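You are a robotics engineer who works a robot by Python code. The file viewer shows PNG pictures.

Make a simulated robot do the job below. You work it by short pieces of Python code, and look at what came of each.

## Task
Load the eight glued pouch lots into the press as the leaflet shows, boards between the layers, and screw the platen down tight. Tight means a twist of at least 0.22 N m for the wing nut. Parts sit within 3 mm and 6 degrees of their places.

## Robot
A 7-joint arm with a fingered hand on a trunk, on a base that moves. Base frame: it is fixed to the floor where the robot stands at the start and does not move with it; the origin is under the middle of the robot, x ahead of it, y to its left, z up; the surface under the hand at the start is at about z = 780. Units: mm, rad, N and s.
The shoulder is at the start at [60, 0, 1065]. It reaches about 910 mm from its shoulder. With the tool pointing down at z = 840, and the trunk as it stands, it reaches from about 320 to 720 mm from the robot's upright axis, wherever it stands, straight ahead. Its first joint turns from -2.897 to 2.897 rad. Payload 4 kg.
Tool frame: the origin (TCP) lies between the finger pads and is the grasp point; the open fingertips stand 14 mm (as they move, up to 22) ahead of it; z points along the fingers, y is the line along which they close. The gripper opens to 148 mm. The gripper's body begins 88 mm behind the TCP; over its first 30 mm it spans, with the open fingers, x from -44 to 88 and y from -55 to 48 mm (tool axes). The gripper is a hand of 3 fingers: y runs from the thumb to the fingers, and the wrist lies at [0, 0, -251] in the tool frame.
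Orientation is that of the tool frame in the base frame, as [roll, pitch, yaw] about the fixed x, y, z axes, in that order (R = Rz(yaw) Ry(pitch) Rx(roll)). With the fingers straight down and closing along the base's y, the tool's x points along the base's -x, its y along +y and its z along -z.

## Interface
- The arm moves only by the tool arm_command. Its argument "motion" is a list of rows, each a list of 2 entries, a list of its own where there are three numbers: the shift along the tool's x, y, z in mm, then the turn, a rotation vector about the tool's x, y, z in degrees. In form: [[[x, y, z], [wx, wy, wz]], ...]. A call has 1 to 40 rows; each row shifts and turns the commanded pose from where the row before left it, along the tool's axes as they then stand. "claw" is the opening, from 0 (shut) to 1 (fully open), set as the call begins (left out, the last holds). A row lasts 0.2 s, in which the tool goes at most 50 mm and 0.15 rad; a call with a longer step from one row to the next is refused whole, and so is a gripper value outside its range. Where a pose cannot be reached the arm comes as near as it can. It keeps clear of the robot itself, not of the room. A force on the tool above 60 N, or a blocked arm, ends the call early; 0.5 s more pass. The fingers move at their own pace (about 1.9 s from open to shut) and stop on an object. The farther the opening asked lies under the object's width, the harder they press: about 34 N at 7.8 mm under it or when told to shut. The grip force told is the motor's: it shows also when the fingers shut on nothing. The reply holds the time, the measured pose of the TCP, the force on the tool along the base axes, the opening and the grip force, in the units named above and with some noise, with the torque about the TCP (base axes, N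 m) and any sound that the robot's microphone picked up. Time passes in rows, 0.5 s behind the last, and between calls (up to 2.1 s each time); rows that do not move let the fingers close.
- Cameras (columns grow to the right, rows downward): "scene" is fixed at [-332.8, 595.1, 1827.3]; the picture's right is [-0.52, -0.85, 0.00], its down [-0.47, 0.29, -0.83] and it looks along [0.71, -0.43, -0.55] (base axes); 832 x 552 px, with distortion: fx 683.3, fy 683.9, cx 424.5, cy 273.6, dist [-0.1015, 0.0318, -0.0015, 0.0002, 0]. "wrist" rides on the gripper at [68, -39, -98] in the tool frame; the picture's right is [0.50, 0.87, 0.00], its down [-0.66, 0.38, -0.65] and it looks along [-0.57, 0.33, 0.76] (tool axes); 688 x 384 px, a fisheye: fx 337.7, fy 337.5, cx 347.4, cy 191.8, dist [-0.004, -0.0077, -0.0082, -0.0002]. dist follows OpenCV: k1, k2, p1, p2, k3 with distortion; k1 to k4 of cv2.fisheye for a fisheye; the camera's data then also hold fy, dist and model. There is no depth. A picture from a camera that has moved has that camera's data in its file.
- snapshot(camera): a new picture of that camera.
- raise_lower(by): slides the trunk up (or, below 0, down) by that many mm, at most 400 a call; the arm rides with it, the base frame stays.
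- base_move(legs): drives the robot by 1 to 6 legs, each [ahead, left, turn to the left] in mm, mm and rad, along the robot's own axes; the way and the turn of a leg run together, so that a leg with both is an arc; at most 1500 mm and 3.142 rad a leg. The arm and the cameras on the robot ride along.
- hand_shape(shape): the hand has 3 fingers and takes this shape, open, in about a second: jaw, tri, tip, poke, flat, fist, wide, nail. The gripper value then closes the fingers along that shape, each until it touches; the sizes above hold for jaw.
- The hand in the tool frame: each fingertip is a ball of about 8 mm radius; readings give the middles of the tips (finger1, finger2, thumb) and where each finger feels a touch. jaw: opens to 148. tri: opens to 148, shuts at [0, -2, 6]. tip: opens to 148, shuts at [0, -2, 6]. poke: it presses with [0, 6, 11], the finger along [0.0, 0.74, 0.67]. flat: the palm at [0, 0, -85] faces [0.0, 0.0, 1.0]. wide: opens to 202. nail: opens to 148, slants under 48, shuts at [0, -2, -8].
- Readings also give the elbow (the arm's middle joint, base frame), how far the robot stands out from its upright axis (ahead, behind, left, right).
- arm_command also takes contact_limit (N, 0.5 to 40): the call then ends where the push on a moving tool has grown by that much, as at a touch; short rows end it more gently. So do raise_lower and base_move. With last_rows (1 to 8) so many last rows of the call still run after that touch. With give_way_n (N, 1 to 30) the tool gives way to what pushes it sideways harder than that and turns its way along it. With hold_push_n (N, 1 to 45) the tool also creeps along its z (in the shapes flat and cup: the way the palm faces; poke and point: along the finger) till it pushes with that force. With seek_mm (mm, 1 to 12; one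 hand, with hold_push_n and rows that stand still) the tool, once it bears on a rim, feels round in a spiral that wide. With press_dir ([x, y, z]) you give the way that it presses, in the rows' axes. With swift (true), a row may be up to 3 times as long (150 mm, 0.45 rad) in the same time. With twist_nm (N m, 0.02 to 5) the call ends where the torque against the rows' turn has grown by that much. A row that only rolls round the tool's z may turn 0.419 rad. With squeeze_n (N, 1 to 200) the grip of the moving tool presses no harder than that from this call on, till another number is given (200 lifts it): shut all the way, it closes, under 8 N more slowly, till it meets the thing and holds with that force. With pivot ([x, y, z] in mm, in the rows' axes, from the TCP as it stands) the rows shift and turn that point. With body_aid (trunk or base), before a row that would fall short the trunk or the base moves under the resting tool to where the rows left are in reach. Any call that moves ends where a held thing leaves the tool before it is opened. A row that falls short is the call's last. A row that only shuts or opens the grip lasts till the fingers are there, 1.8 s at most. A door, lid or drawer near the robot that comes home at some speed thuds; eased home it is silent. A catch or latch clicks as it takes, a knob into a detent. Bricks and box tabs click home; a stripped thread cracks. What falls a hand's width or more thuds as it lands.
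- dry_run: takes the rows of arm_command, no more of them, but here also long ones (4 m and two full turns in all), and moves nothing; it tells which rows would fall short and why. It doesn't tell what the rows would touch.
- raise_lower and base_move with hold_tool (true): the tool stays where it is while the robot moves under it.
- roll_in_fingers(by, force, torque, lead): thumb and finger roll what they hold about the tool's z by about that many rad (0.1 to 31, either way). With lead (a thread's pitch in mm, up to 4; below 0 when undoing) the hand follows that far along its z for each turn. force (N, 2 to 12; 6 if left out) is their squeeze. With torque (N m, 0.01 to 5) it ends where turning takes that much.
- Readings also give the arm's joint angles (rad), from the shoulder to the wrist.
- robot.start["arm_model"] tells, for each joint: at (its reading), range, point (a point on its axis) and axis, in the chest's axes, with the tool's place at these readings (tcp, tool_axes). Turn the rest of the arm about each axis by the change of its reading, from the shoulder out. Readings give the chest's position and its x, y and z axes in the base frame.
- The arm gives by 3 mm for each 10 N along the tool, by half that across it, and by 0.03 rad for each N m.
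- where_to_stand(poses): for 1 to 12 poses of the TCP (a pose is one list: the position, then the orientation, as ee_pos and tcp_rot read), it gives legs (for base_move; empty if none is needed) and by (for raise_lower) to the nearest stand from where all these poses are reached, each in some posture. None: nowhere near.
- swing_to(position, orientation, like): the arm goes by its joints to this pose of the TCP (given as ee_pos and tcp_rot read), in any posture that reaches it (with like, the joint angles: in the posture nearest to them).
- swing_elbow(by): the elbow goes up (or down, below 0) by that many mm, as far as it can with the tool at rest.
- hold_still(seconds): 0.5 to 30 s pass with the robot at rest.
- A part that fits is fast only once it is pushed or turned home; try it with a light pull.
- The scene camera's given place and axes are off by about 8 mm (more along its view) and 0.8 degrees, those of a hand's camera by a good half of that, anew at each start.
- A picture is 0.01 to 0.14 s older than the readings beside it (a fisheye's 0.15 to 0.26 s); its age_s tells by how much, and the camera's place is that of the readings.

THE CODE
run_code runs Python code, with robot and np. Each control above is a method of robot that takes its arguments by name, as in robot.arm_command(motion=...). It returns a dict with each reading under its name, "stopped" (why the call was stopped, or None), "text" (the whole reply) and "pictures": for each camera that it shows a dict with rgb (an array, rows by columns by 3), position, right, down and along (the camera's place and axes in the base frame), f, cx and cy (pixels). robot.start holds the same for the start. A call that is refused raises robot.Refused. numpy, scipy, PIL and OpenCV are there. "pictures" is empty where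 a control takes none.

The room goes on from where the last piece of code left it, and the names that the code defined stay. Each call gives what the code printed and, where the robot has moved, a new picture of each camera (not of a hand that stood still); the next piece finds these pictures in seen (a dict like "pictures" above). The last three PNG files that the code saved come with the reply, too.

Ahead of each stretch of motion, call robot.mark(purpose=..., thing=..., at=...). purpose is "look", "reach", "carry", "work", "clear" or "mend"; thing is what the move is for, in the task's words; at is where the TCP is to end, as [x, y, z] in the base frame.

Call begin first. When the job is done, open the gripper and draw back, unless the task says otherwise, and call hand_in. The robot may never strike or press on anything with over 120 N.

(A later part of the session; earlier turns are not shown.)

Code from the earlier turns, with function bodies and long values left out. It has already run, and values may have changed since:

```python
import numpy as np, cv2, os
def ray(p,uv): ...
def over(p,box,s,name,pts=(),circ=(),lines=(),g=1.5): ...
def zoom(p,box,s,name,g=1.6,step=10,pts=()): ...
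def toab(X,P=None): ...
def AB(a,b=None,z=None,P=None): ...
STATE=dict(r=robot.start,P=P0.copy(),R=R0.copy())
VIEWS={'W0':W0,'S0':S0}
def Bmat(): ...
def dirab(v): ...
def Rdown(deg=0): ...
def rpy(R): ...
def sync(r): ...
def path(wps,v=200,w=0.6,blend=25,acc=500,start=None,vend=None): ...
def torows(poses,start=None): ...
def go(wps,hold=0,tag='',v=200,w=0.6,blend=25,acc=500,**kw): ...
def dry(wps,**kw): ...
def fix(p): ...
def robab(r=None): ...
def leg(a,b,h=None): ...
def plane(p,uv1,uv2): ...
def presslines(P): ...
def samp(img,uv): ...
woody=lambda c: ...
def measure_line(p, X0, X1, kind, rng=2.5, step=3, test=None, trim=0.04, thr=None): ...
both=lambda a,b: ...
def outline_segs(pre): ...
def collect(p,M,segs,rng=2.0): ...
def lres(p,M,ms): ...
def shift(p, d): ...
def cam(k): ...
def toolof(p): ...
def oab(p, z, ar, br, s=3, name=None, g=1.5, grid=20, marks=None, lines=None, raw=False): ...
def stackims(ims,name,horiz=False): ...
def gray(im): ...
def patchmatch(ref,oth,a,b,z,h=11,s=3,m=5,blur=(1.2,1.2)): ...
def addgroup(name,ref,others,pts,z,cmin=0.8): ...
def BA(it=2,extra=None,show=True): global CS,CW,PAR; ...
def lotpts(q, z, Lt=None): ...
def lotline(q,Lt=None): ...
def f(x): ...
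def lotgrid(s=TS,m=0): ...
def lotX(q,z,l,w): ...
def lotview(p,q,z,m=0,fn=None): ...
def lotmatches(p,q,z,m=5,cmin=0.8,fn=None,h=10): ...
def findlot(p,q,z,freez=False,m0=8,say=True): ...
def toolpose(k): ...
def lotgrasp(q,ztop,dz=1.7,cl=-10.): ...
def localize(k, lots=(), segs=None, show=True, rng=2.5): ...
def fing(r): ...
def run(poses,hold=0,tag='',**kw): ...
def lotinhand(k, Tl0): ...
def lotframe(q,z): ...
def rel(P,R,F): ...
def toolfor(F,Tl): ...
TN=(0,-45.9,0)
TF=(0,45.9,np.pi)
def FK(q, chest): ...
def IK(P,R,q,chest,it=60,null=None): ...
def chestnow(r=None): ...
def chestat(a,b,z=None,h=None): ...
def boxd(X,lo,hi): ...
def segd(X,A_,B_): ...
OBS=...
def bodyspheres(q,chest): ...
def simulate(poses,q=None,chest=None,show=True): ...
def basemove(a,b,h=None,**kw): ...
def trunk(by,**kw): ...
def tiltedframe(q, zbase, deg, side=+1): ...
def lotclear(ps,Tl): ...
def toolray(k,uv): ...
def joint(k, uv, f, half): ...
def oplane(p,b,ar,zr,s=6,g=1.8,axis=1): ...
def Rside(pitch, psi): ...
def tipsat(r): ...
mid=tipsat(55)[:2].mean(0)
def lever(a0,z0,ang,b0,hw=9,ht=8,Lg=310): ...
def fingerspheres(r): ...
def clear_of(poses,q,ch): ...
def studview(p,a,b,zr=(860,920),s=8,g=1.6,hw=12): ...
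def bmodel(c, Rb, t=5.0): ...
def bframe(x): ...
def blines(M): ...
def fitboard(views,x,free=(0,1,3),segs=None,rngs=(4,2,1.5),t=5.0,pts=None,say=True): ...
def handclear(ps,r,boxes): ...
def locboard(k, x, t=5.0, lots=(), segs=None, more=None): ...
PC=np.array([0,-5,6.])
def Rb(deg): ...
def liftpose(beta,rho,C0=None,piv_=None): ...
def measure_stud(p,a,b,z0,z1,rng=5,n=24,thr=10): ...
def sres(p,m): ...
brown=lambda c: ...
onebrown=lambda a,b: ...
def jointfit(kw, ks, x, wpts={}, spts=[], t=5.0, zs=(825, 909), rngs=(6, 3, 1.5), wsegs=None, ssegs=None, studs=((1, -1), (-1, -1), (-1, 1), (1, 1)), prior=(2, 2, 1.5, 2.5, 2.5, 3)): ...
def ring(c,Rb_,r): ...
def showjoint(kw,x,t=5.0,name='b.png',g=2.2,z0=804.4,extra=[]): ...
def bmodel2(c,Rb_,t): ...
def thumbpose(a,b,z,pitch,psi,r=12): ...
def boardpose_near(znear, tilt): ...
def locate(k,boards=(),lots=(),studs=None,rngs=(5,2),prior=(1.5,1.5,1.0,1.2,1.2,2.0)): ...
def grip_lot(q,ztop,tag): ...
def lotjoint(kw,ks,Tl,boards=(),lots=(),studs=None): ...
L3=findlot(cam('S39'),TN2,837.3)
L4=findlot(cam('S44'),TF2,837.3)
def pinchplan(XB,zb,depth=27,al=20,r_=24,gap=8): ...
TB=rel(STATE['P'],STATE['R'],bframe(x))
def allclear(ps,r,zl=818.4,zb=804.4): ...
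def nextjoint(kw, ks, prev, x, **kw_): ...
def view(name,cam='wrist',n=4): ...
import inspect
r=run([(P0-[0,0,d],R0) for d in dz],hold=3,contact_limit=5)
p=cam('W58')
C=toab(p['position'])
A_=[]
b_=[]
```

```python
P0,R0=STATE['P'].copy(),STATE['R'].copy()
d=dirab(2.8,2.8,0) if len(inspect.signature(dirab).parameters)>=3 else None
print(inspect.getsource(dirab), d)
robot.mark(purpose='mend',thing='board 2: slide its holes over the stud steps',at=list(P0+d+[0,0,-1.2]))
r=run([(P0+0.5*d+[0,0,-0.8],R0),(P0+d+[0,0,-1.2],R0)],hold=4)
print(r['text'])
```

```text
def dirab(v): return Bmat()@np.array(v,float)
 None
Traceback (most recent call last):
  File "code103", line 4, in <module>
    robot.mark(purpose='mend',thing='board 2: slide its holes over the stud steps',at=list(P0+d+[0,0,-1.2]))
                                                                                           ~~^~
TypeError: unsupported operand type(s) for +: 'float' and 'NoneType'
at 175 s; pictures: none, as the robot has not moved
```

```python
P0,R0=STATE['P'].copy(),STATE['R'].copy()
d=dirab([2.8,2.8,0])
robot.mark(purpose='mend',thing='board 2: slide its holes over the stud steps',at=list(P0+d+[0,0,-1.2]))
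r=run([(P0+0.5*d+[0,0,-0.8],R0),(P0+d+[0,0,-1.2],R0)],hold=4)
print(r['text'])
```

```text
t 176.4 stop None | abz [137.7   -2.41 886.1 ] err [-1.65 -1.44  0.2 ] [-0.23 -0.07 -0.11] | F [-1.8, -2.2, 6.9] T [-0.02, -0.02, -0.04] | w 19.5 0.1
    tips [[14.9, 8.0, 5.8], [-17.3, 9.8, 6.7], [0.2, -17.9, 6.3]] ['mean force: [-1.1, -2.39, 6.56]', 'touch: [[15.3, 2.5, 7.5], [-17.2, 4.0, 8.3], -]']
clock: 176.4
ee_pos: [509.7, 293.8, 886.1]
tcp_rot: [1.733, -0.001, 0.531]
wrist_force: [-1.8, -2.2, 6.9]
mean force: [-1.1, -2.39, 6.56]
wrist_torque: [-0.02, -0.02, -0.04]
width: 19.5
gripper_force: 0.1
shape: jaw
fingertips: [[14.9, 8.0, 5.8], [-17.3, 9.8, 6.7], [0.2, -17.9, 6.3]]
touch: [[15.3, 2.5, 7.5], [-17.2, 4.0, 8.3], -]
joint angles: [-1.827, 0.75, -0.876, 1.819, -0.667, 1.548, 2.225]
elbow: [177.0, 329.5, 1099.4]
joints allow a turn about the tool's z of: [0.698, -5.585]
trunk travel left (down, up): [-305.0, 285.0]
robot x, y, heading: [150.2, 81.5, 0.006]
stands out: [393.0, 320.0, 483.0, 321.0]
chest position: [153.0, 81.9, 870.1]
chest axes: [[1.0, 0.0025, 0.0004], [-0.0025, 1.0, 0.0002], [-0.0004, -0.0002, 1.0]]
at 176 s; pictures: scene, wrist
```

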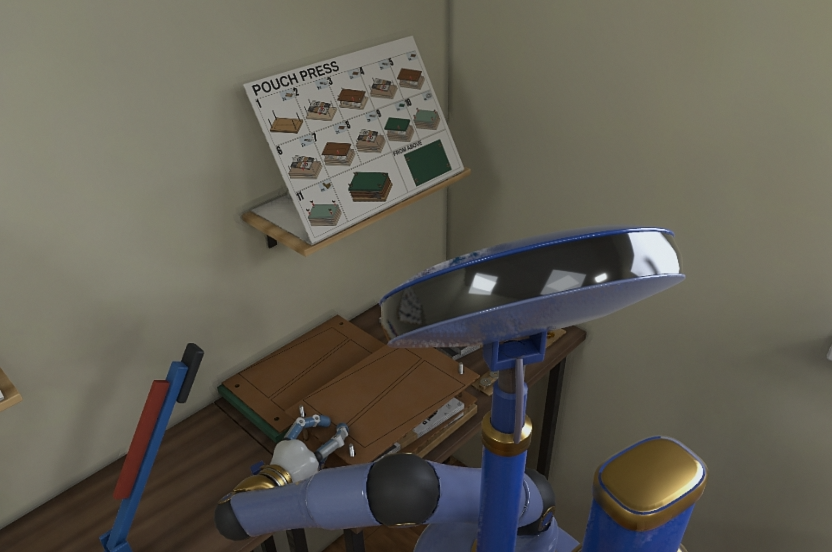

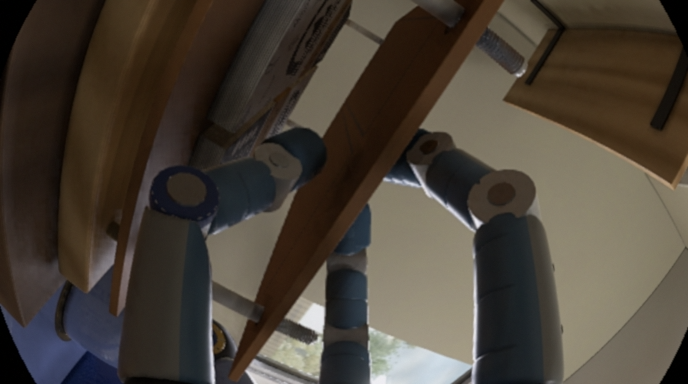

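```python
view('S59','scene'); xs=fitboard(['S59'],[-1.2,-0.6,888,0,0,0],free=(0,1,3))
P0,R0=STATE['P'].copy(),STATE['R'].copy()
d=dirab([2.6,3.6,0])
r=run([(P0+0.5*d,R0),(P0+d,R0)],hold=4)
print(r['text'])
view('S60','scene'); view('W60'); xs=fitboard(['S60'],[-1.2,-0.6,888,0,0,0],free=(0,1,3))
```

```text
board [ -1.19  -0.63 888.    -0.03   0.     0.  ] n [178] res 0.04
 t 178.0 stop None | abz [139.82   2.32 887.7 ] err [-0.43 -1.61  1.8 ] [-0.23 -0.07 -0.23] | F [-3.1, -1.0, 8.9] T [-0.02, -0.04, -0.05] | w 18.5 0.2
    tips [[16.0, 9.3, 5.6], [-15.8, 8.9, 5.8], [0.2, -17.9, 6.3]] ['mean force: [-2.19, -2.23, 8.3]', 'touch: [[16.6, 2.7, 9.7], [-15.2, 4.1, 10.1], -]']
clock: 178.0
ee_pos: [513.7, 297.1, 887.7]
tcp_rot: [1.733, -0.001, 0.529]
wrist_force: [-3.1, -1.0, 8.9]
mean force: [-2.19, -2.23, 8.3]
wrist_torque: [-0.02, -0.04, -0.05]
width: 18.5
gripper_force: 0.2
shape: jaw
fingertips: [[16.0, 9.3, 5.6], [-15.8, 8.9, 5.8], [0.2, -17.9, 6.3]]
touch: [[16.6, 2.7, 9.7], [-15.2, 4.1, 10.1], -]
joint angles: [-1.817, 0.761, -0.873, 1.799, -0.665, 1.553, 2.217]
elbow: [179.4, 326.0, 1097.1]
joints allow a turn about the tool's z of: [0.698, -5.585]
trunk travel left (down, up): [-305.0, 285.0]
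robot x, y, heading: [150.2, 81.5, 0.006]
stands out: [396.0, 320.0, 487.0, 321.0]
chest position: [152.9, 81.9, 870.1]
chest axes: [[1.0, 0.0025, 0.0006], [-0.0025, 1.0, 0.0002], [-0.0006, -0.0002, 1.0]]
board [ -1.16  -0.61 888.    -0.03   0.     0.  ] n [182] res 0.03
at 178 s; pictures: scene, wrist
```

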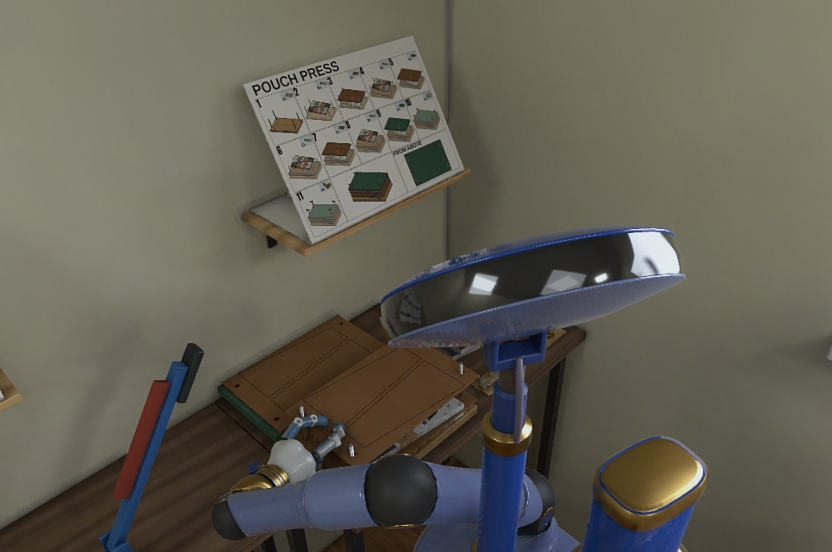

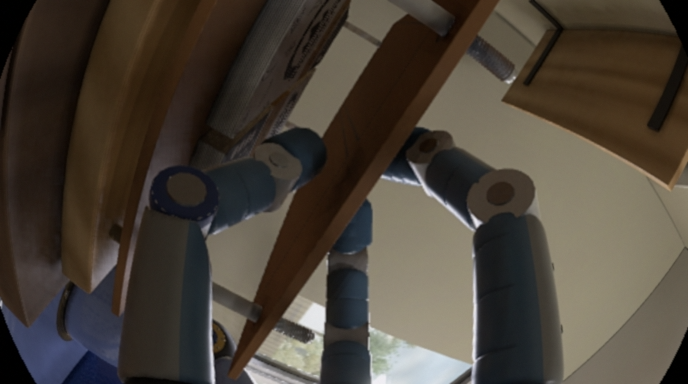

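```python
for k in ['W52','W53','W54','W55','W56','W58','W60']:
    v=VIEWS[k]; R=v['cmdR']; z=Bmat().T@R[:,2]
    print(k,toab(v['cmdP']),'pitch',np.degrees(np.arcsin(z[2])).round(1),'psi',np.degrees(np.arctan2(z[1],-z[0])).round(1))
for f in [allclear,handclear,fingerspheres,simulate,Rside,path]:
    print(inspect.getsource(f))
print(PC,TB if 'TB' in globals() else None)
```

```text
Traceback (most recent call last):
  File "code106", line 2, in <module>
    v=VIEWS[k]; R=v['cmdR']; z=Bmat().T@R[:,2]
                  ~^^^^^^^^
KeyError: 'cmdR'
at 178 s; pictures: none, as the robot has not moved
```

```python
for k in [k for k in VIEWS if k[0]=='W'][-16:]:
    try:
        P,R=toolof(VIEWS[k]); z=Bmat().T@R[:,2]
        print(k,toab(P),'pitch',np.degrees(np.arcsin(z[2])).round(1),'psi',np.degrees(np.arctan2(z[1],-z[0])).round(1))
    except Exception as e: print(k,e)
print(PC,TB if 'TB' in globals() else None)
```

```text
W40 [-357.57  243.52  842.79] pitch -89.7 psi 37.8
W41 [-357.91  246.18  823.79] pitch -89.6 psi 34.8
W42 [  9.64  70.2  861.12] pitch -81.7 psi -92.8
W43 [  8.64  70.76 841.76] pitch -81.4 psi -94.9
W45 [-150.93  226.52  849.88] pitch -84.9 psi -178.4
W47 [ 83.39 189.42 858.58] pitch -85.0 psi -178.8
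W48 [223.43 223.89 870.24] pitch -21.0 psi 20.0
W50 [137.75  -2.14 922.47] pitch 17.8 psi 21.5
W52 [138.65  -0.51 883.82] pitch -9.4 psi 15.1
W53 [136.76  -1.85 886.28] pitch -9.2 psi 15.2
W54 [138.82  -0.6  894.51] pitch -9.6 psi 15.1
W55 [136.49  -0.87 895.51] pitch -9.6 psi 15.1
W56 [134.31  -2.64 895.94] pitch -9.6 psi 15.1
W57 [134.31  -2.64 895.94] pitch -9.6 psi 15.1
W58 [135.82  -3.97 887.37] pitch -9.5 psi 15.1
W60 [140.18   3.07 886.41] pitch -9.3 psi 14.9
[ 0. -5.  6.] (array([-43.93, -40.73, 121.57]), array([[ 0.34,  0.94, -0.07],
       [ 0.31, -0.04,  0.95],
       [-0.89,  0.34,  0.3 ]]))
at 178 s; pictures: none, as the robot has not moved
```

```python
P0,R0=STATE['P'].copy(),STATE['R'].copy()
P1=P0+[0,0,4.3]+dirab([-1.5,-1.5,0])
robot.mark(purpose='mend',thing='board 2: pinch its left end',at=list(P1))
r=run([((P0+P1)/2,R0),(P1,R0)])
r=run([],hold=4,claw=0.0,squeeze_n=14)
view('S61','scene'); view('W61'); xs=fitboard(['S61'],[-1.2,-0.6,888,0,0,0],free=(0,1,3))
```

```text
t 178.9 stop None | abz [139.48   0.16 888.9 ] err [-1.38 -0.66 -1.3 ] [-0.1  -0.06 -0.06] | F [-0.3, -1.6, 3.9] T [-0.03, 0.0, 0.03] | w 18.7 0.0
    tips [[16.2, 7.6, 6.1], [-13.9, 6.9, 5.3], [0.2, -17.9, 6.3]] ['touch: [[17.6, -0.4, 6.5], [-14.5, 0.3, 7.8], -]']
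 t 180.4 stop None | abz [139.9   -0.25 889.  ] err [-1.88 -0.36 -1.2 ] [-0.1  -0.06  0.06] | F [0.1, 0.2, 2.2] T [-0.11, -0.08, -0.02] | w 2.9 14.1
    tips [[5.7, 6.1, 5.0], [-5.0, 6.2, 6.3], [0.0, -9.6, 5.6]] ['mean force: [0.15, -0.47, 2.84]', 'touch: [-, -, [0.0, -5.9, 4.6]]']
board [ -1.13  -0.6  888.    -0.02   0.     0.  ] n [183] res 0.03
at 180 s; pictures: scene, wrist
```

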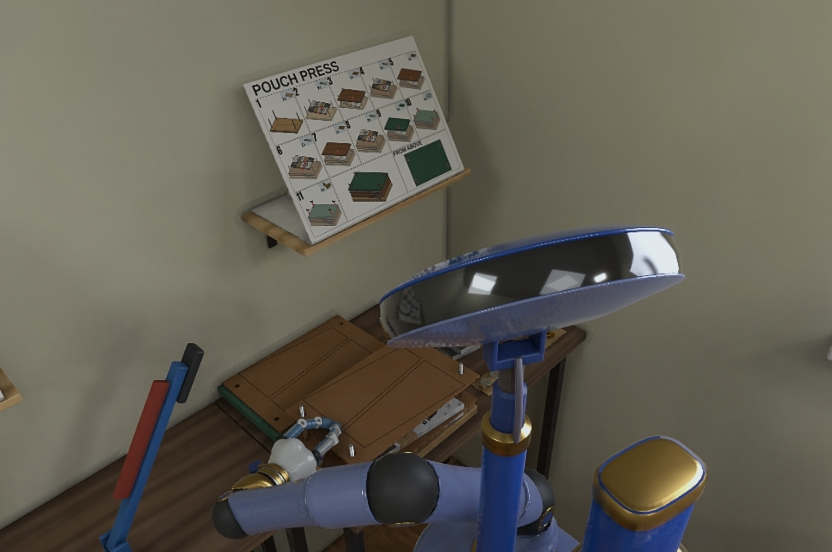

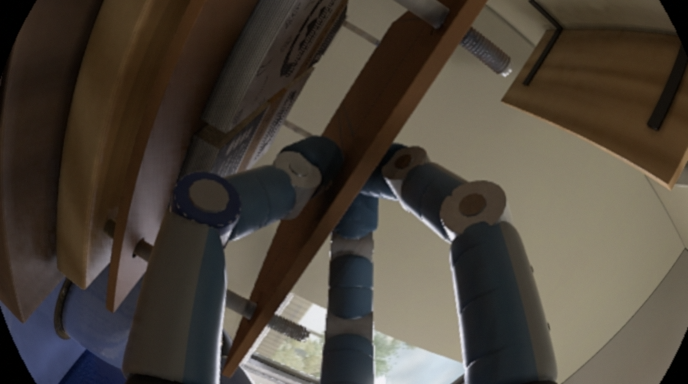

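```python
P0,R0=STATE['P'].copy(),STATE['R'].copy()
d=dirab([1.5,3.6,-0.6])
robot.mark(purpose='mend',thing='board 2: centre its holes on the studs',at=list(P0+d))
r=run([(P0+k*d,R0) for k in(0.4,0.7,1)],hold=4)
view('S62','scene'); view('W62'); xs=fitboard(['S62'],[-1.2,-0.6,888,0,0,0],free=(0,1,3))
```

```text
t 181.9 stop None | abz [140.2    3.57 888.7 ] err [-1.36 -1.47 -0.9 ] [ 0.12  0.14 -0.29] | F [-3.5, -5.5, 0.5] T [0.01, 0.02, -0.05] | w 2.7 14.3
    tips [[5.2, 5.2, 5.3], [-6.1, 4.1, 6.5], [-0.1, -11.2, 5.9]] ['mean force: [-2.58, -5.08, 0.01]', 'touch: [-, -, [0.1, -6.3, 6.2]]']
board [  0.17  -5.43 888.     0.04   0.     0.  ] n [69] res 0.49
at 182 s; pictures: scene, wrist
```

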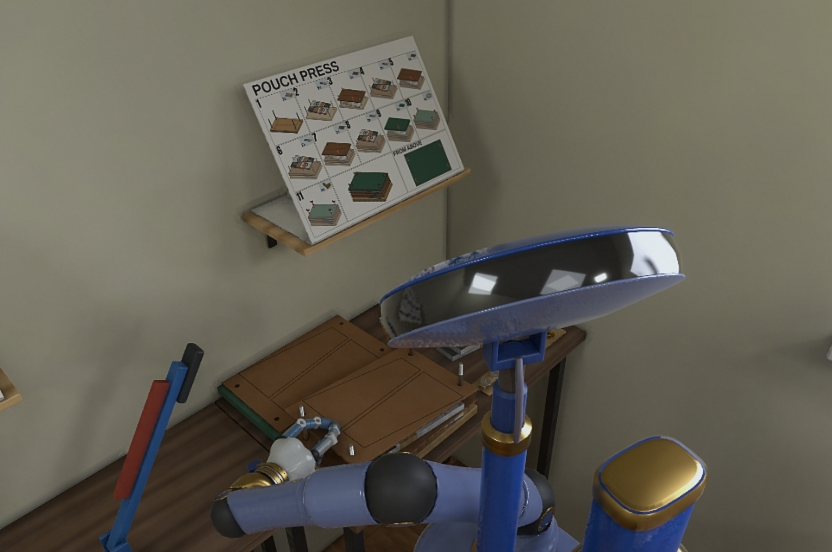

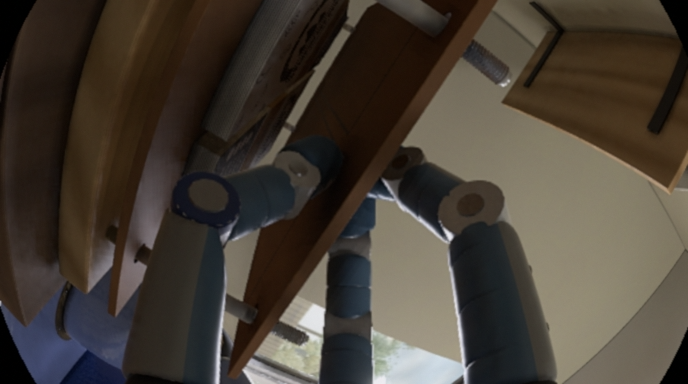

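```python
for t0 in (3,4.5,6):
    xs=fitboard(['S62'],[0,0,887-146.8*np.sin(np.radians(t0)),0,t0,0],free=(0,1,3,4),rngs=(6,4,2,1.5))
zoom(cam('W62'),(410,0,520,90),10,'a.png',g=2.8,step=5)
zoom(cam('W62'),(215,280,315,360),11,'b.png',g=2.8,step=5)
zoom(cam('S62'),(250,320,520,520),5,'c.png')
```

```text
board [  5.2   -5.19 879.32  -0.44   7.42   0.  ] n [176] res 0.13
board [  2.61  -2.22 875.48  -0.31   7.17   0.  ] n [176] res 0.09
board [  0.05   0.72 871.66  -0.16   6.91   0.  ] n [176] res 0.07
at 182 s; pictures: a.png, b.png, c.png
```

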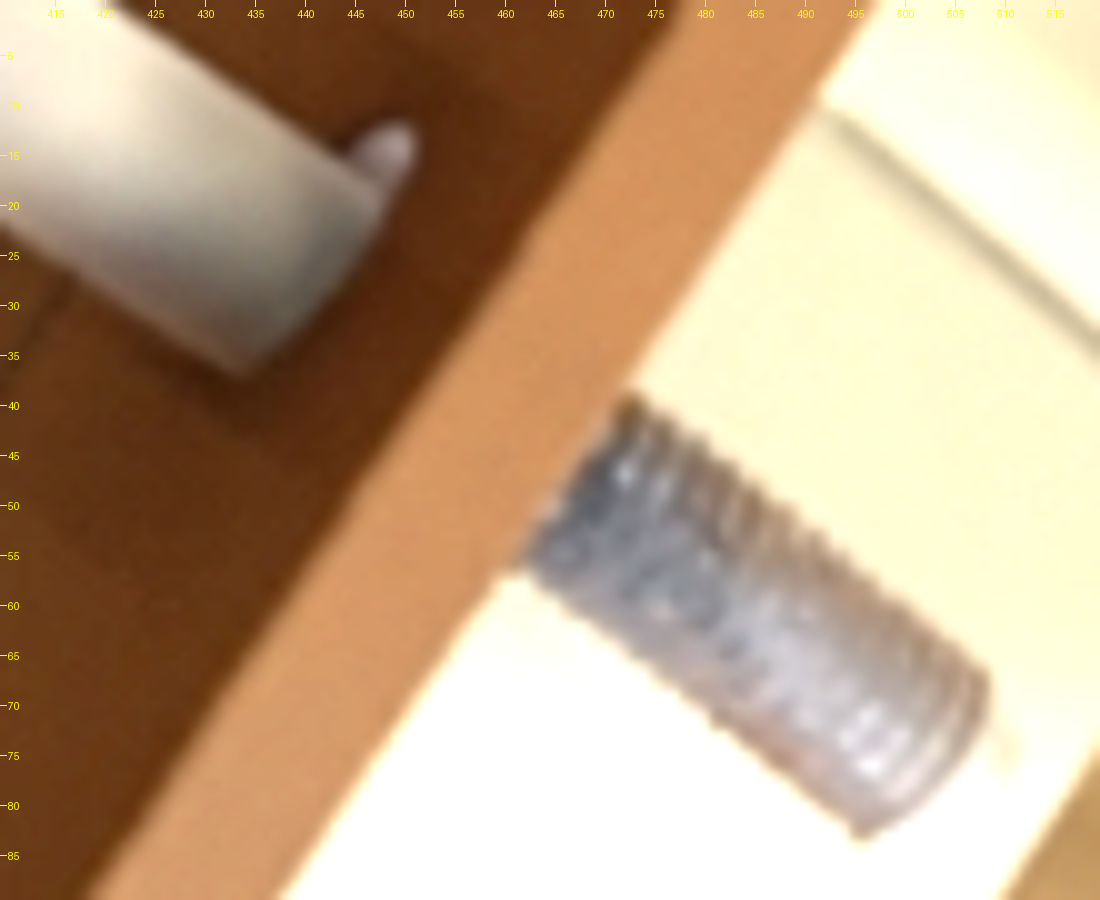

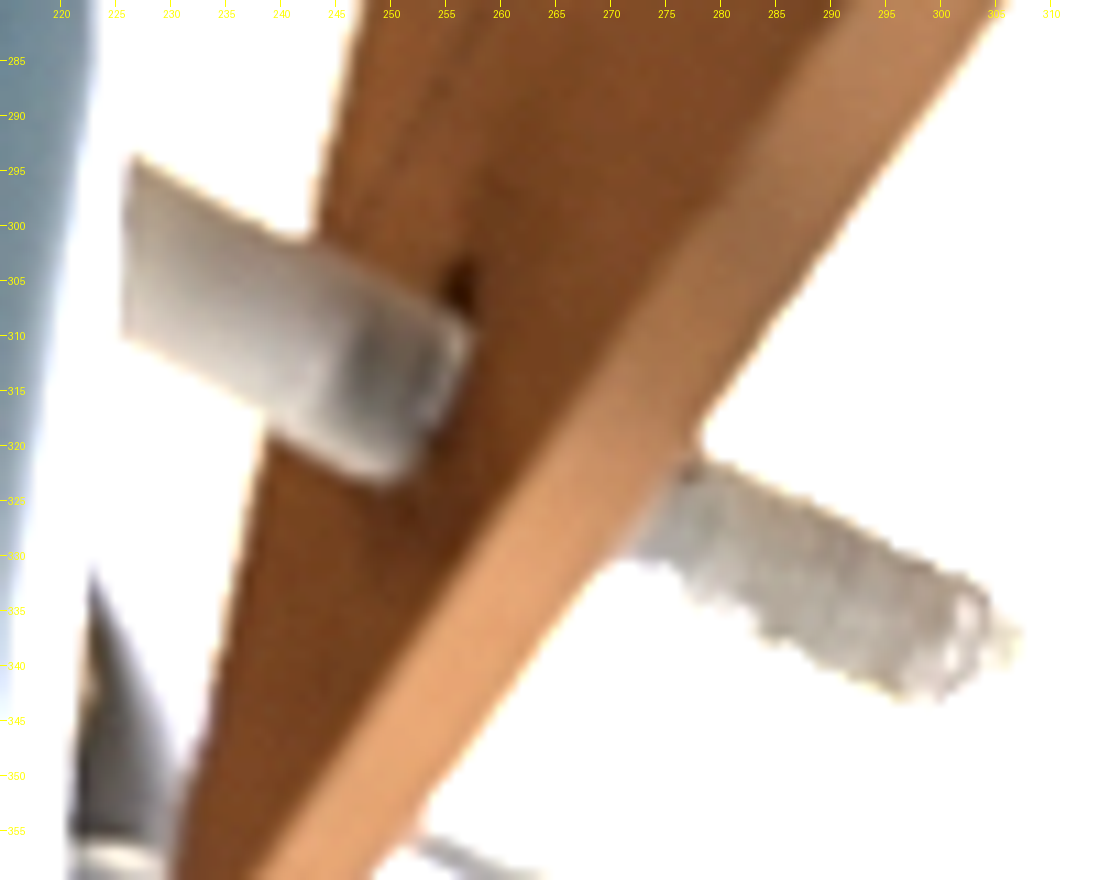

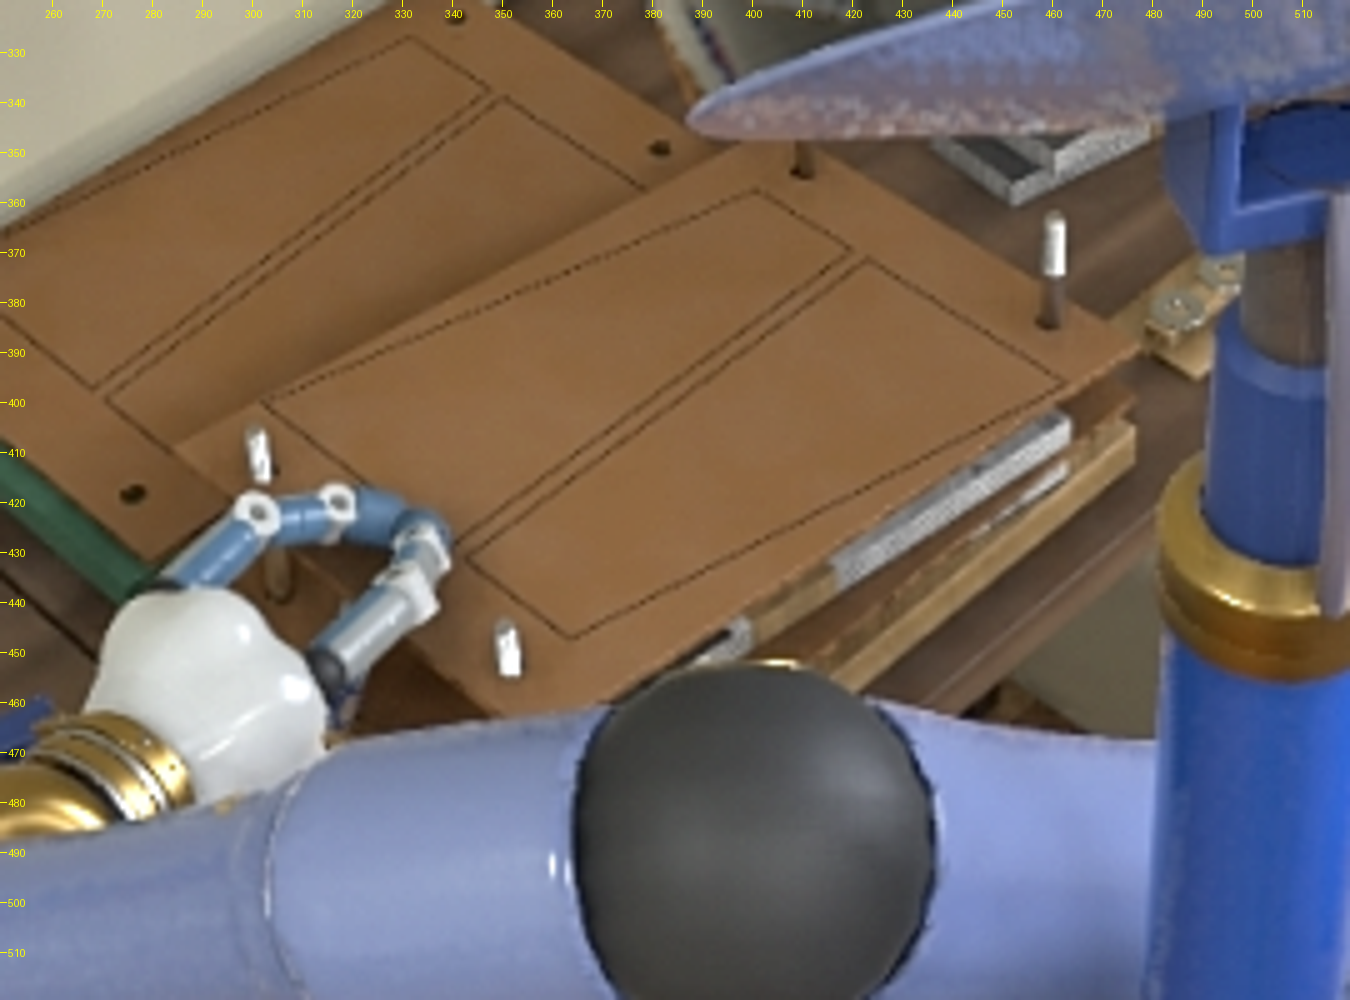

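```python
P0,R0=STATE['P'].copy(),STATE['R'].copy()
ds=[(0,-1.2,-0.6),(0,-2.2,-1.2),(0,-2.9,-1.5),(0,-3.5,-1.8),(0,-4.0,-2.1),(0,-4.5,-2.4),(0,-5.0,-2.7)]
robot.mark(purpose='mend',thing='board 2: left holes over the stud steps',at=list(P0+dirab(ds[-1])))
r=run([(P0+dirab(d),R0) for d in ds],hold=4)
view('S63','scene'); view('W63')
print('Fab',Bmat().T@np.array(r['mean force']))
xs=fitboard(['S63'],[0,0,871,0,6.8,0],free=(0,1,3,4),rngs=(4,2,1.5))
zoom(cam('W63'),(410,0,520,90),10,'a.png',g=2.8,step=5)
zoom(cam('W63'),(215,280,315,360),11,'b.png',g=2.8,step=5)
```

```text
t 184.2 stop None | abz [139.63   1.13 885.4 ] err [ 1.26 -1.34 -1.5 ] [ 0.04  0.16 -0.06] | F [3.8, -1.1, 0.4] T [0.03, -0.04, 0.0] | w 2.7 14.3
    tips [[5.2, 5.2, 5.3], [-4.5, 5.8, 5.9], [-0.1, -11.2, 5.9]] ['mean force: [3.43, -1.34, -0.27]', 'touch: [-, -, [0.0, -6.3, 5.1]]']
Fab [-2.2   2.95 -0.27]
board [  1.67  -3.1  871.    -0.03   6.69   0.  ] n [177] res 0.19
at 184 s; pictures: scene, wrist, a.png, b.png
```

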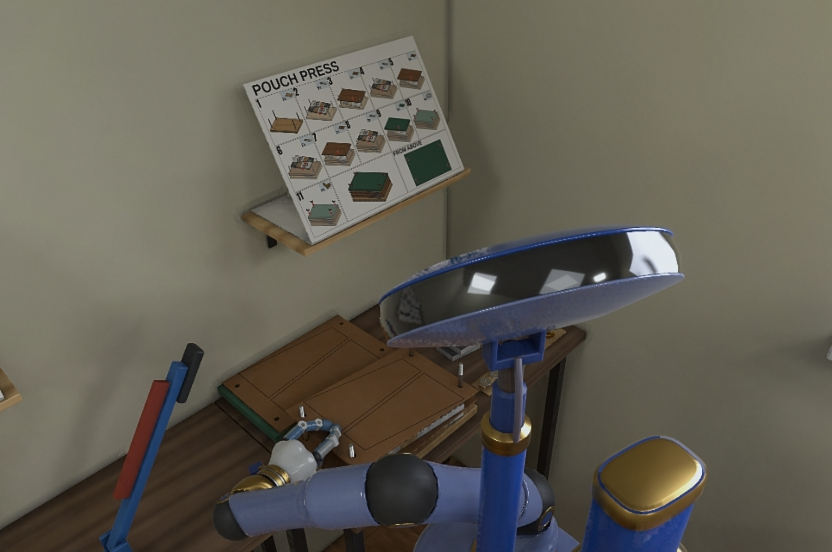

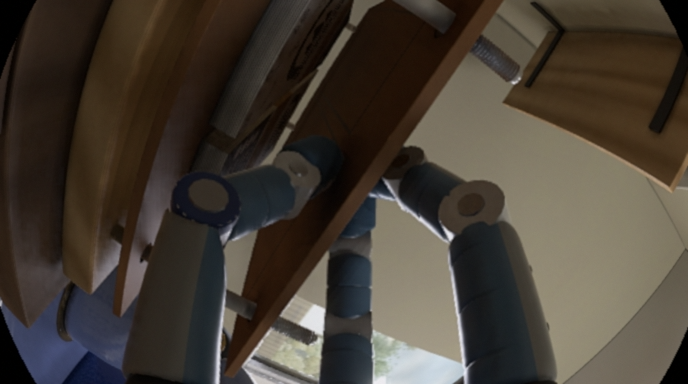

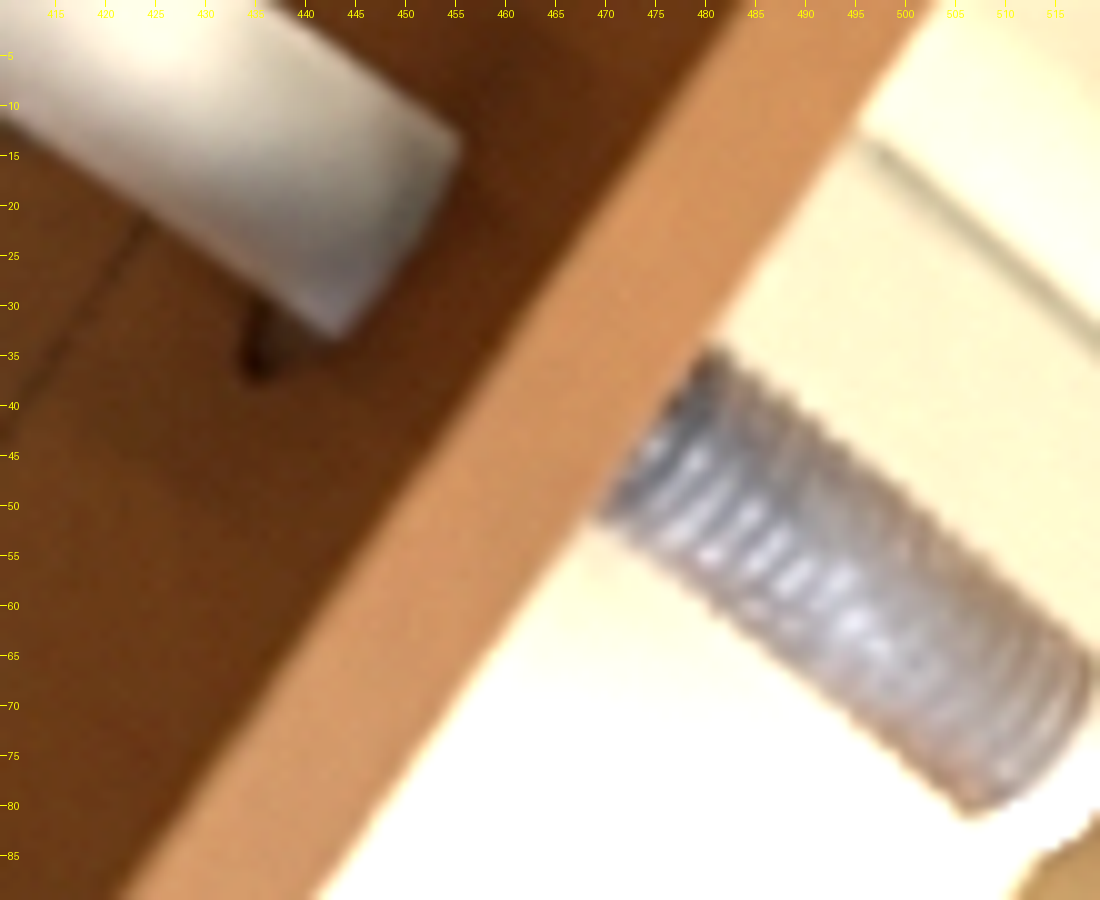

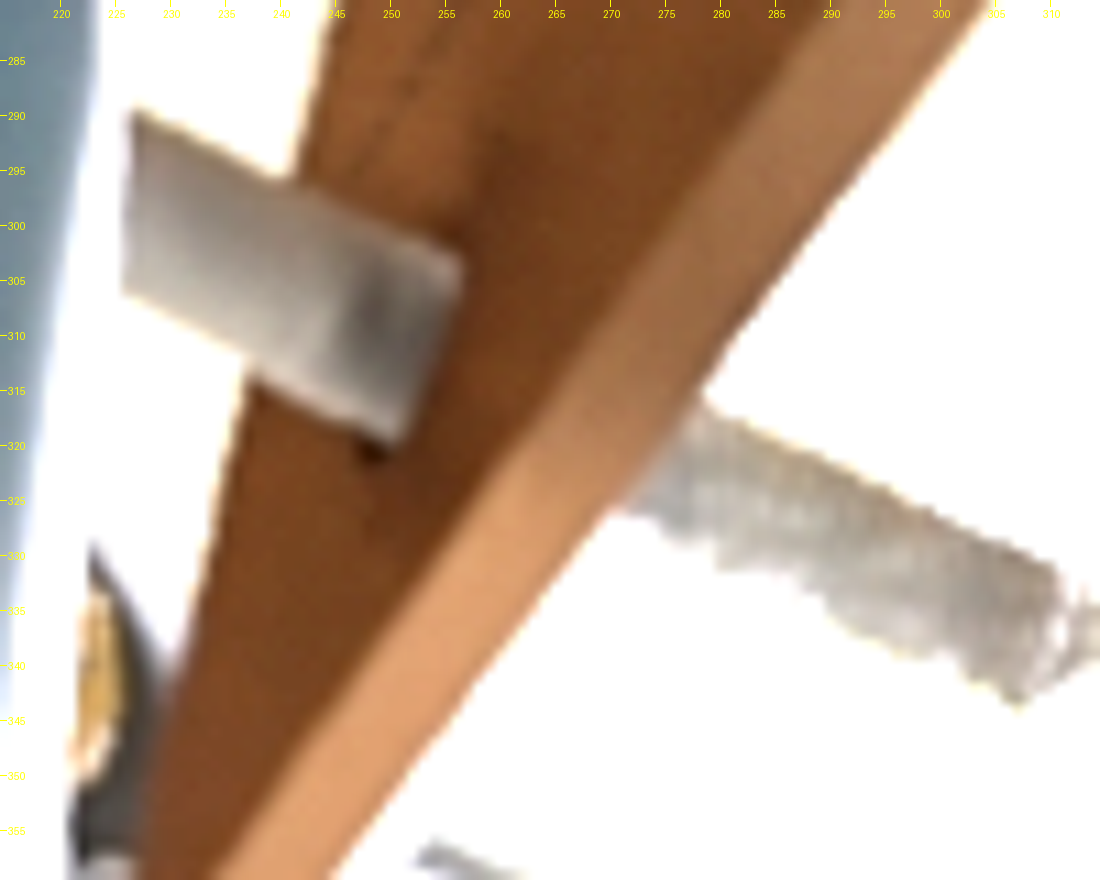

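```python
D=19
print(toab(STATE['P']), toab(STATE['P']+STATE['R']@np.array([0,-11.2,5.5])))
w1=(STATE['P']+dirab([-0.5,1.7,-14]),STATE['R'])
robot.mark(purpose='carry',thing='board 2 down the studs onto layer 2',at=list(w1[0]))
r=go([w1],v=25,contact_limit=7)
print('Fab',Bmat().T@np.array(r['wrist_force']))
```

```text
[141.25   0.27 886.9 ] [137.81   1.22 874.94]
 t 185.2 stop None | abz [140.88   1.48 872.3 ] err [-0.51 -0.01 -0.6 ] [ 0.04  0.16 -0.17] | F [0.7, -3.6, 0.7] T [0.02, -0.01, 0.0] | w 2.7 13.8
    tips [[5.2, 5.2, 5.3], [-4.5, 5.8, 5.9], [-0.1, -11.2, 5.9]] ['touch: [-, -, [0.2, -6.3, 5.6]]']
Fab [-3.66 -0.28  0.7 ]
at 185 s; pictures: scene, wrist
```

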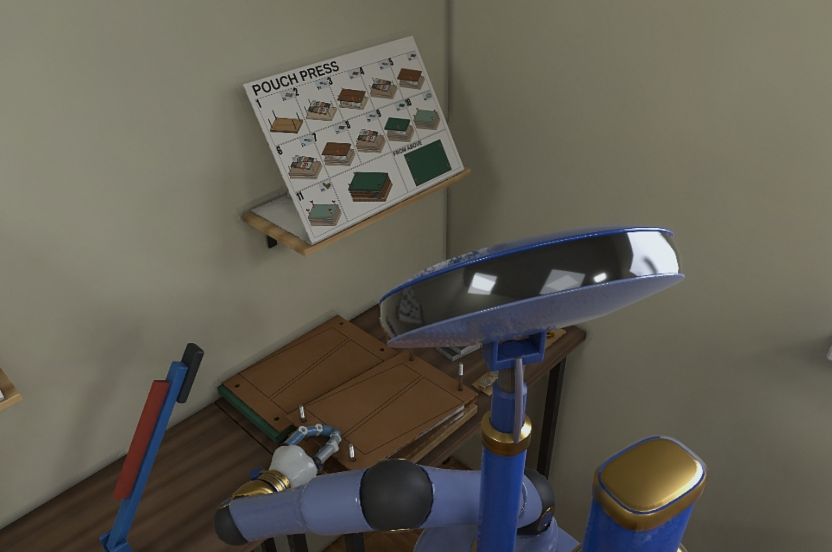

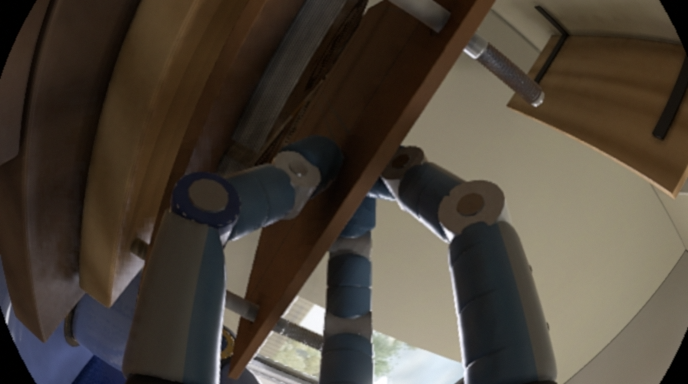

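```python
wps=[thumbpose(137,3,829+D,-22,15,17.5),thumbpose(151,1,817.5+D,-30,15,17.5),thumbpose(163,-2,816.5+D,-30,15,18),thumbpose(184,-7,816.5+D,-30,15,18)]
ps=path(wps,v=35,w=0.35,blend=5)
allclear(ps,17.5,zl=837.3,zb=823.3); simulate(ps)
robot.mark(purpose='carry',thing='board 2 onto layer 2',at=list(wps[-1][0]))
r=run(ps,hold=1,claw=0.135,contact_limit=7)
view('S64','scene')
xs=fitboard(['S64'],[0,0,842.3,0,0,0],free=(0,1,3),rngs=(4,2,1.5))
```

```text
min studs/board/lots/table [ 8.  3. 10. 39.]
ik err 0.1 limit gap 0.5 {'table': (56, 0, 29), 'studs': (52, 3, 28)} q [-1.78  0.64 -0.8   1.73 -0.47  1.49  2.18] elbow [ 230. -306. 1125.]
 t 188.2 stop None | abz [180.11  -6.46 853.3 ] err [-0.59  0.05 -0.54] [-0.24 -0.21  0.09] | F [0.3, 0.4, 0.4] T [0.0, -0.02, 0.02] | w 20.5 0.1
    tips [[15.4, 8.7, 5.3], [-16.6, 9.4, 6.0], [-0.2, -18.2, 5.9]] []
board [  0.84  -0.77 842.3   -0.21   0.     0.  ] n [146] res 0.04
at 188 s; pictures: scene, wrist
```

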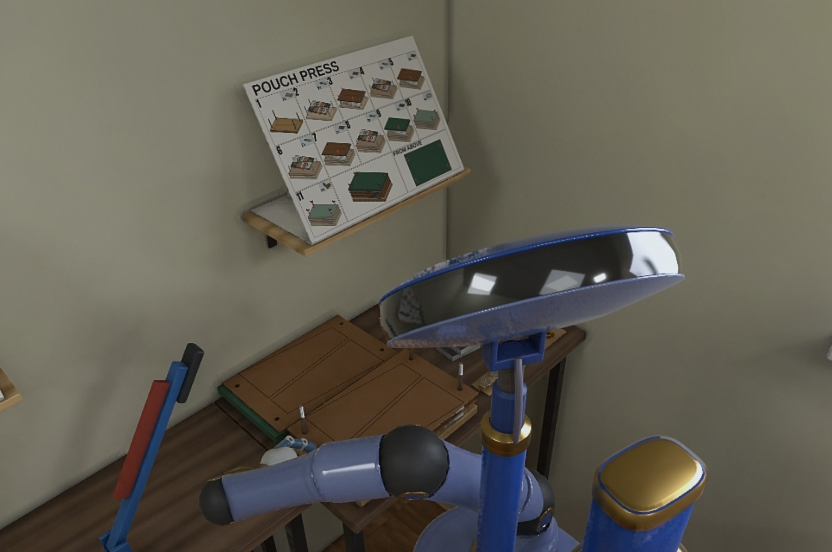

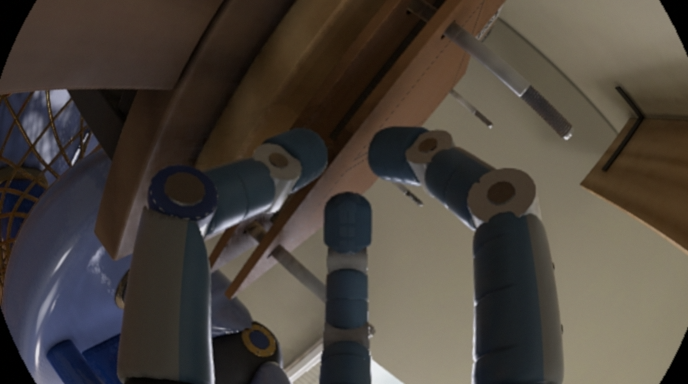

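```python
XB2=xs.copy()
print(TN,TF,L3,L4,mid,list(OBS))
for k in sorted(globals()):
    v=globals()[k]
    if k[0] in 'qQ' and isinstance(v,(np.ndarray,list,tuple)) and np.size(v)<=8: print(k,v)
```

```text
(0, -45.9, 0) (0, 45.9, 3.141592653589793) [ -0.43 -46.38  -0.01 837.3 ] [  0.54  45.31   3.14 837.3 ] [ 0.  27.5  6. ] ['shelf', 'wall', 'rwall', 'table', 'lever', 'sealer', 'studs']
QF [-384.33  233.74    3.1 ]
QF2 [-368.69  228.92    3.05  822.3 ]
QN [-394.21   60.6     0.02]
QN2 [-378.46   61.2     0.09  822.5 ]
q [-2.11  1.31 -1.3   1.95 -0.61  1.31  1.96]
q0 (-396, 62, 0.022)
q0_ [-0.36 -0.11  0.32  2.19  0.03  1.04  0.3 ]
q1 [-0.34  0.58  0.06  1.21  0.05  1.34  1.69]
qq [-1.62  0.74 -0.52  1.96 -1.09  1.85  2.43]
at 188 s; pictures: none, as the robot has not moved
```

```python
wps=[(AB(192,-12,882),Rside(-38,18)),(AB(182,-15,937),Rside(-65,35)),(AB(130,5,944),Rside(-90,65))]
ps=path(wps,v=200,w=0.65,blend=20)
allclear(ps,18,zl=842.3,zb=842.3); simulate(ps)
robot.mark(purpose='clear',thing='board 2',at=list(wps[-1][0]))
r=run(ps)
robot.mark(purpose='reach',thing='fifth pouch lot',at=list(AB(-385,60,830)))
r=basemove(-141,-372)
view('S65','scene')
```

```text
min studs/board/lots/table [31. 15. 43. 48.]
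ik err 0.1 limit gap 0.51 {} q [-1.59  0.04 -1.03  1.7   0.03  1.43  0.73] elbow [  35. -306. 1205.]
 t 191.3 stop None | abz [130.31   3.33 943.6 ] err [-1.69 -0.15 -0.4 ] [0.13 0.07 0.17] | F [-0.2, -0.2, 0.5] T [-0.02, 0.04, 0.0] | w 21.3 0.0
    tips [[15.4, 8.7, 5.3], [-16.6, 9.4, 6.0], [-0.2, -18.2, 5.9]] []
base t 192.9 stop None | abz [-39.92  35.56 943.4 ] err [  74.71 -155.65   -0.6 ] [0.24 0.05 0.17] | F [0.4, -0.4, 0.5] T [-0.01, 0.02, -0.01] | w 21.3 0.1
   robot (array([-140.9 , -368.41]), np.float64(-0.26854468465348824)) [417.0, 343.0, 320.0, 310.0]
at 193 s; pictures: scene, wrist
```

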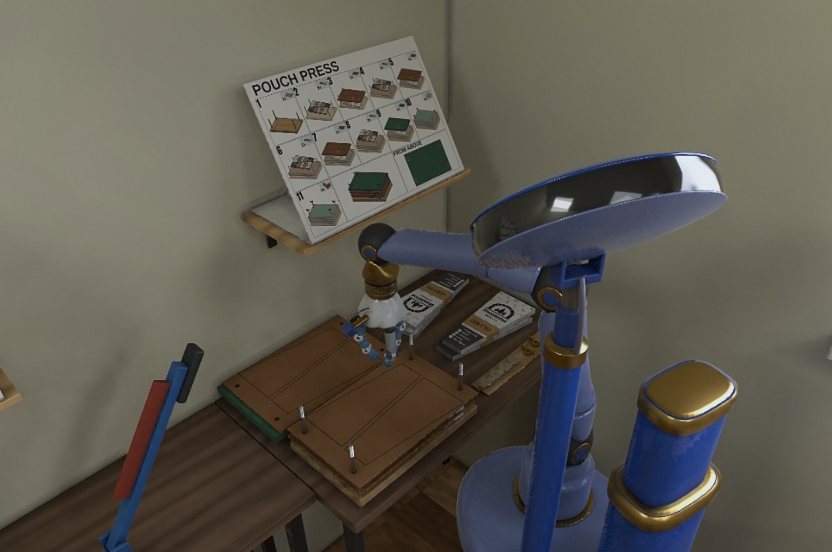

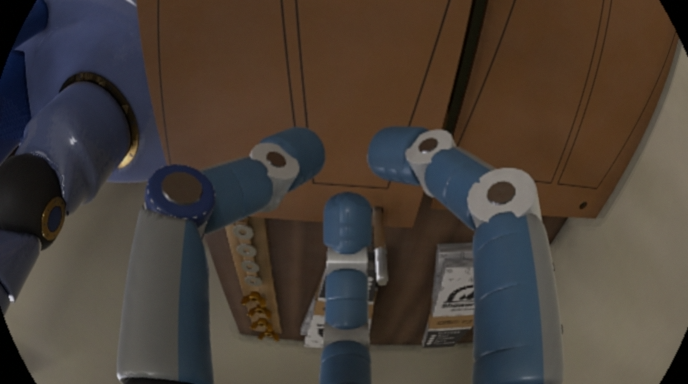

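```python
XB2=fitboard(['S65'],XB2,free=(0,1,3),rngs=(2,1.5))
s=cam('S65')
for q0 in [(-394,60.6,0.02),(-378,61,0.09),(-385,61,-0.05)]:
    qq=findlot(s,q0,808.3,m0=6)
for q0 in [(-384,233,3.1),(-368,229,3.05),(-376,230,3.2)]:
    qf=findlot(s,q0,808.3,m0=6)
def lotline(q,z): 
    L=lotpts(q,z); return [L[k] for k in('W-','W+','N+','N-','W-')]
over(s,(380,255,560,400),7,'a.png',lines=[lotline(qq,808.3),lotline(qf,808.3)])
```

```text
board [  0.79  -0.76 842.3   -0.22   0.     0.  ] n [186] res 0.04
lot a,b [-394.03   60.39] deg 1.24 z 808.3 n 66 res 0.08
lot a,b [-380.01   58.44] deg 3.17 z 808.3 n 3 res 0.23
few matches 2
lot a,b [-384.36  233.7 ] deg 177.35 z 808.3 n 55 res 0.07
lot a,b [-362.9   228.78] deg 176.66 z 808.3 n 4 res 0.09
lot a,b [-384.39  233.73] deg 177.31 z 808.3 n 54 res 0.07
Traceback (most recent call last):
  File "code116", line 9, in <module>
    over(s,(380,255,560,400),7,'a.png',lines=[lotline(qq,808.3),lotline(qf,808.3)])
                                              ~~~~~~~^^^^^^^^^^
  File "code116", line 8, in lotline
    L=lotpts(q,z); return [L[k] for k in('W-','W+','N+','N-','W-')]
  File "code16", line 5, in lotpts
    Lt=Lt or LOT; c,s=np.cos(q[2]),np.sin(q[2]); f=lambda l,w:AB(q[0]+c*l-s*w,q[1]+s*l+c*w,z)
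                             ~^^^
TypeError: 'NoneType' object is not subscriptable
at 193 s; pictures: none, as the robot has not moved
```

```python
qn=np.array([-394.03,60.39,np.radians(1.24)]); qf=np.array([-384.37,233.7,np.radians(177.33)]); ZT=808.3
Pg,Rg=lotgrasp(qn,ZT,dz=2.2); print(toab(Pg))
wps=[(AB(-235,55,943),Rdown(-10)),(Pg+dirab([25,0,75]),Rg),(Pg+[0,0,20],Rg)]
ps=path(wps,v=230,w=0.6,blend=30)
allclear(ps,80,zl=842.3,zb=842.3); simulate(ps)
robot.mark(purpose='reach',thing='fifth pouch lot',at=list(Pg))
r=run(ps,hold=3,claw=0.98)
view('W66'); P,R=locate('W66',lots=[(qn,ZT),(qf,ZT)])
over(cam('W66'),(0,0,688,384),2,'a.png',lines=[lotline(qn,ZT),lotline(qf,ZT)])
```

```text
[-404.38   76.58  810.5 ]
min studs/board/lots/table [22. 83. 87. 36.]
ik err 0.2 limit gap 0.59 {'shelf': (15, 7, 24)} q [-0.45  0.53 -1.04  1.63  0.48  1.25 -1.04] elbow [-156. -122. 1151.]
 t 196.0 stop None | abz [-402.12   77.32  830.7 ] err [0.11 2.37 0.2 ] [ 0.01 -0.02 -0.02] | F [-0.3, 0.2, 0.2] T [-0.03, 0.02, -0.03] | w 144.0 0.1
    tips [[68.7, 39.5, 6.2], [-68.6, 39.9, 5.4], [0.3, -80.2, 5.7]] ['mean force: [-0.15, 0.02, -0.41]']
W66 n [] [54, 36] 0 res 0.07 D [-0.44  0.48 -0.19  0.97 -1.19 -0.47] tool [-402.52   76.53  830.21] vs cmd [ 1.86 -0.05 -0.29] [ 0.03 -0.02  0.04]
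at 196 s; pictures: scene, wrist, a.png
```

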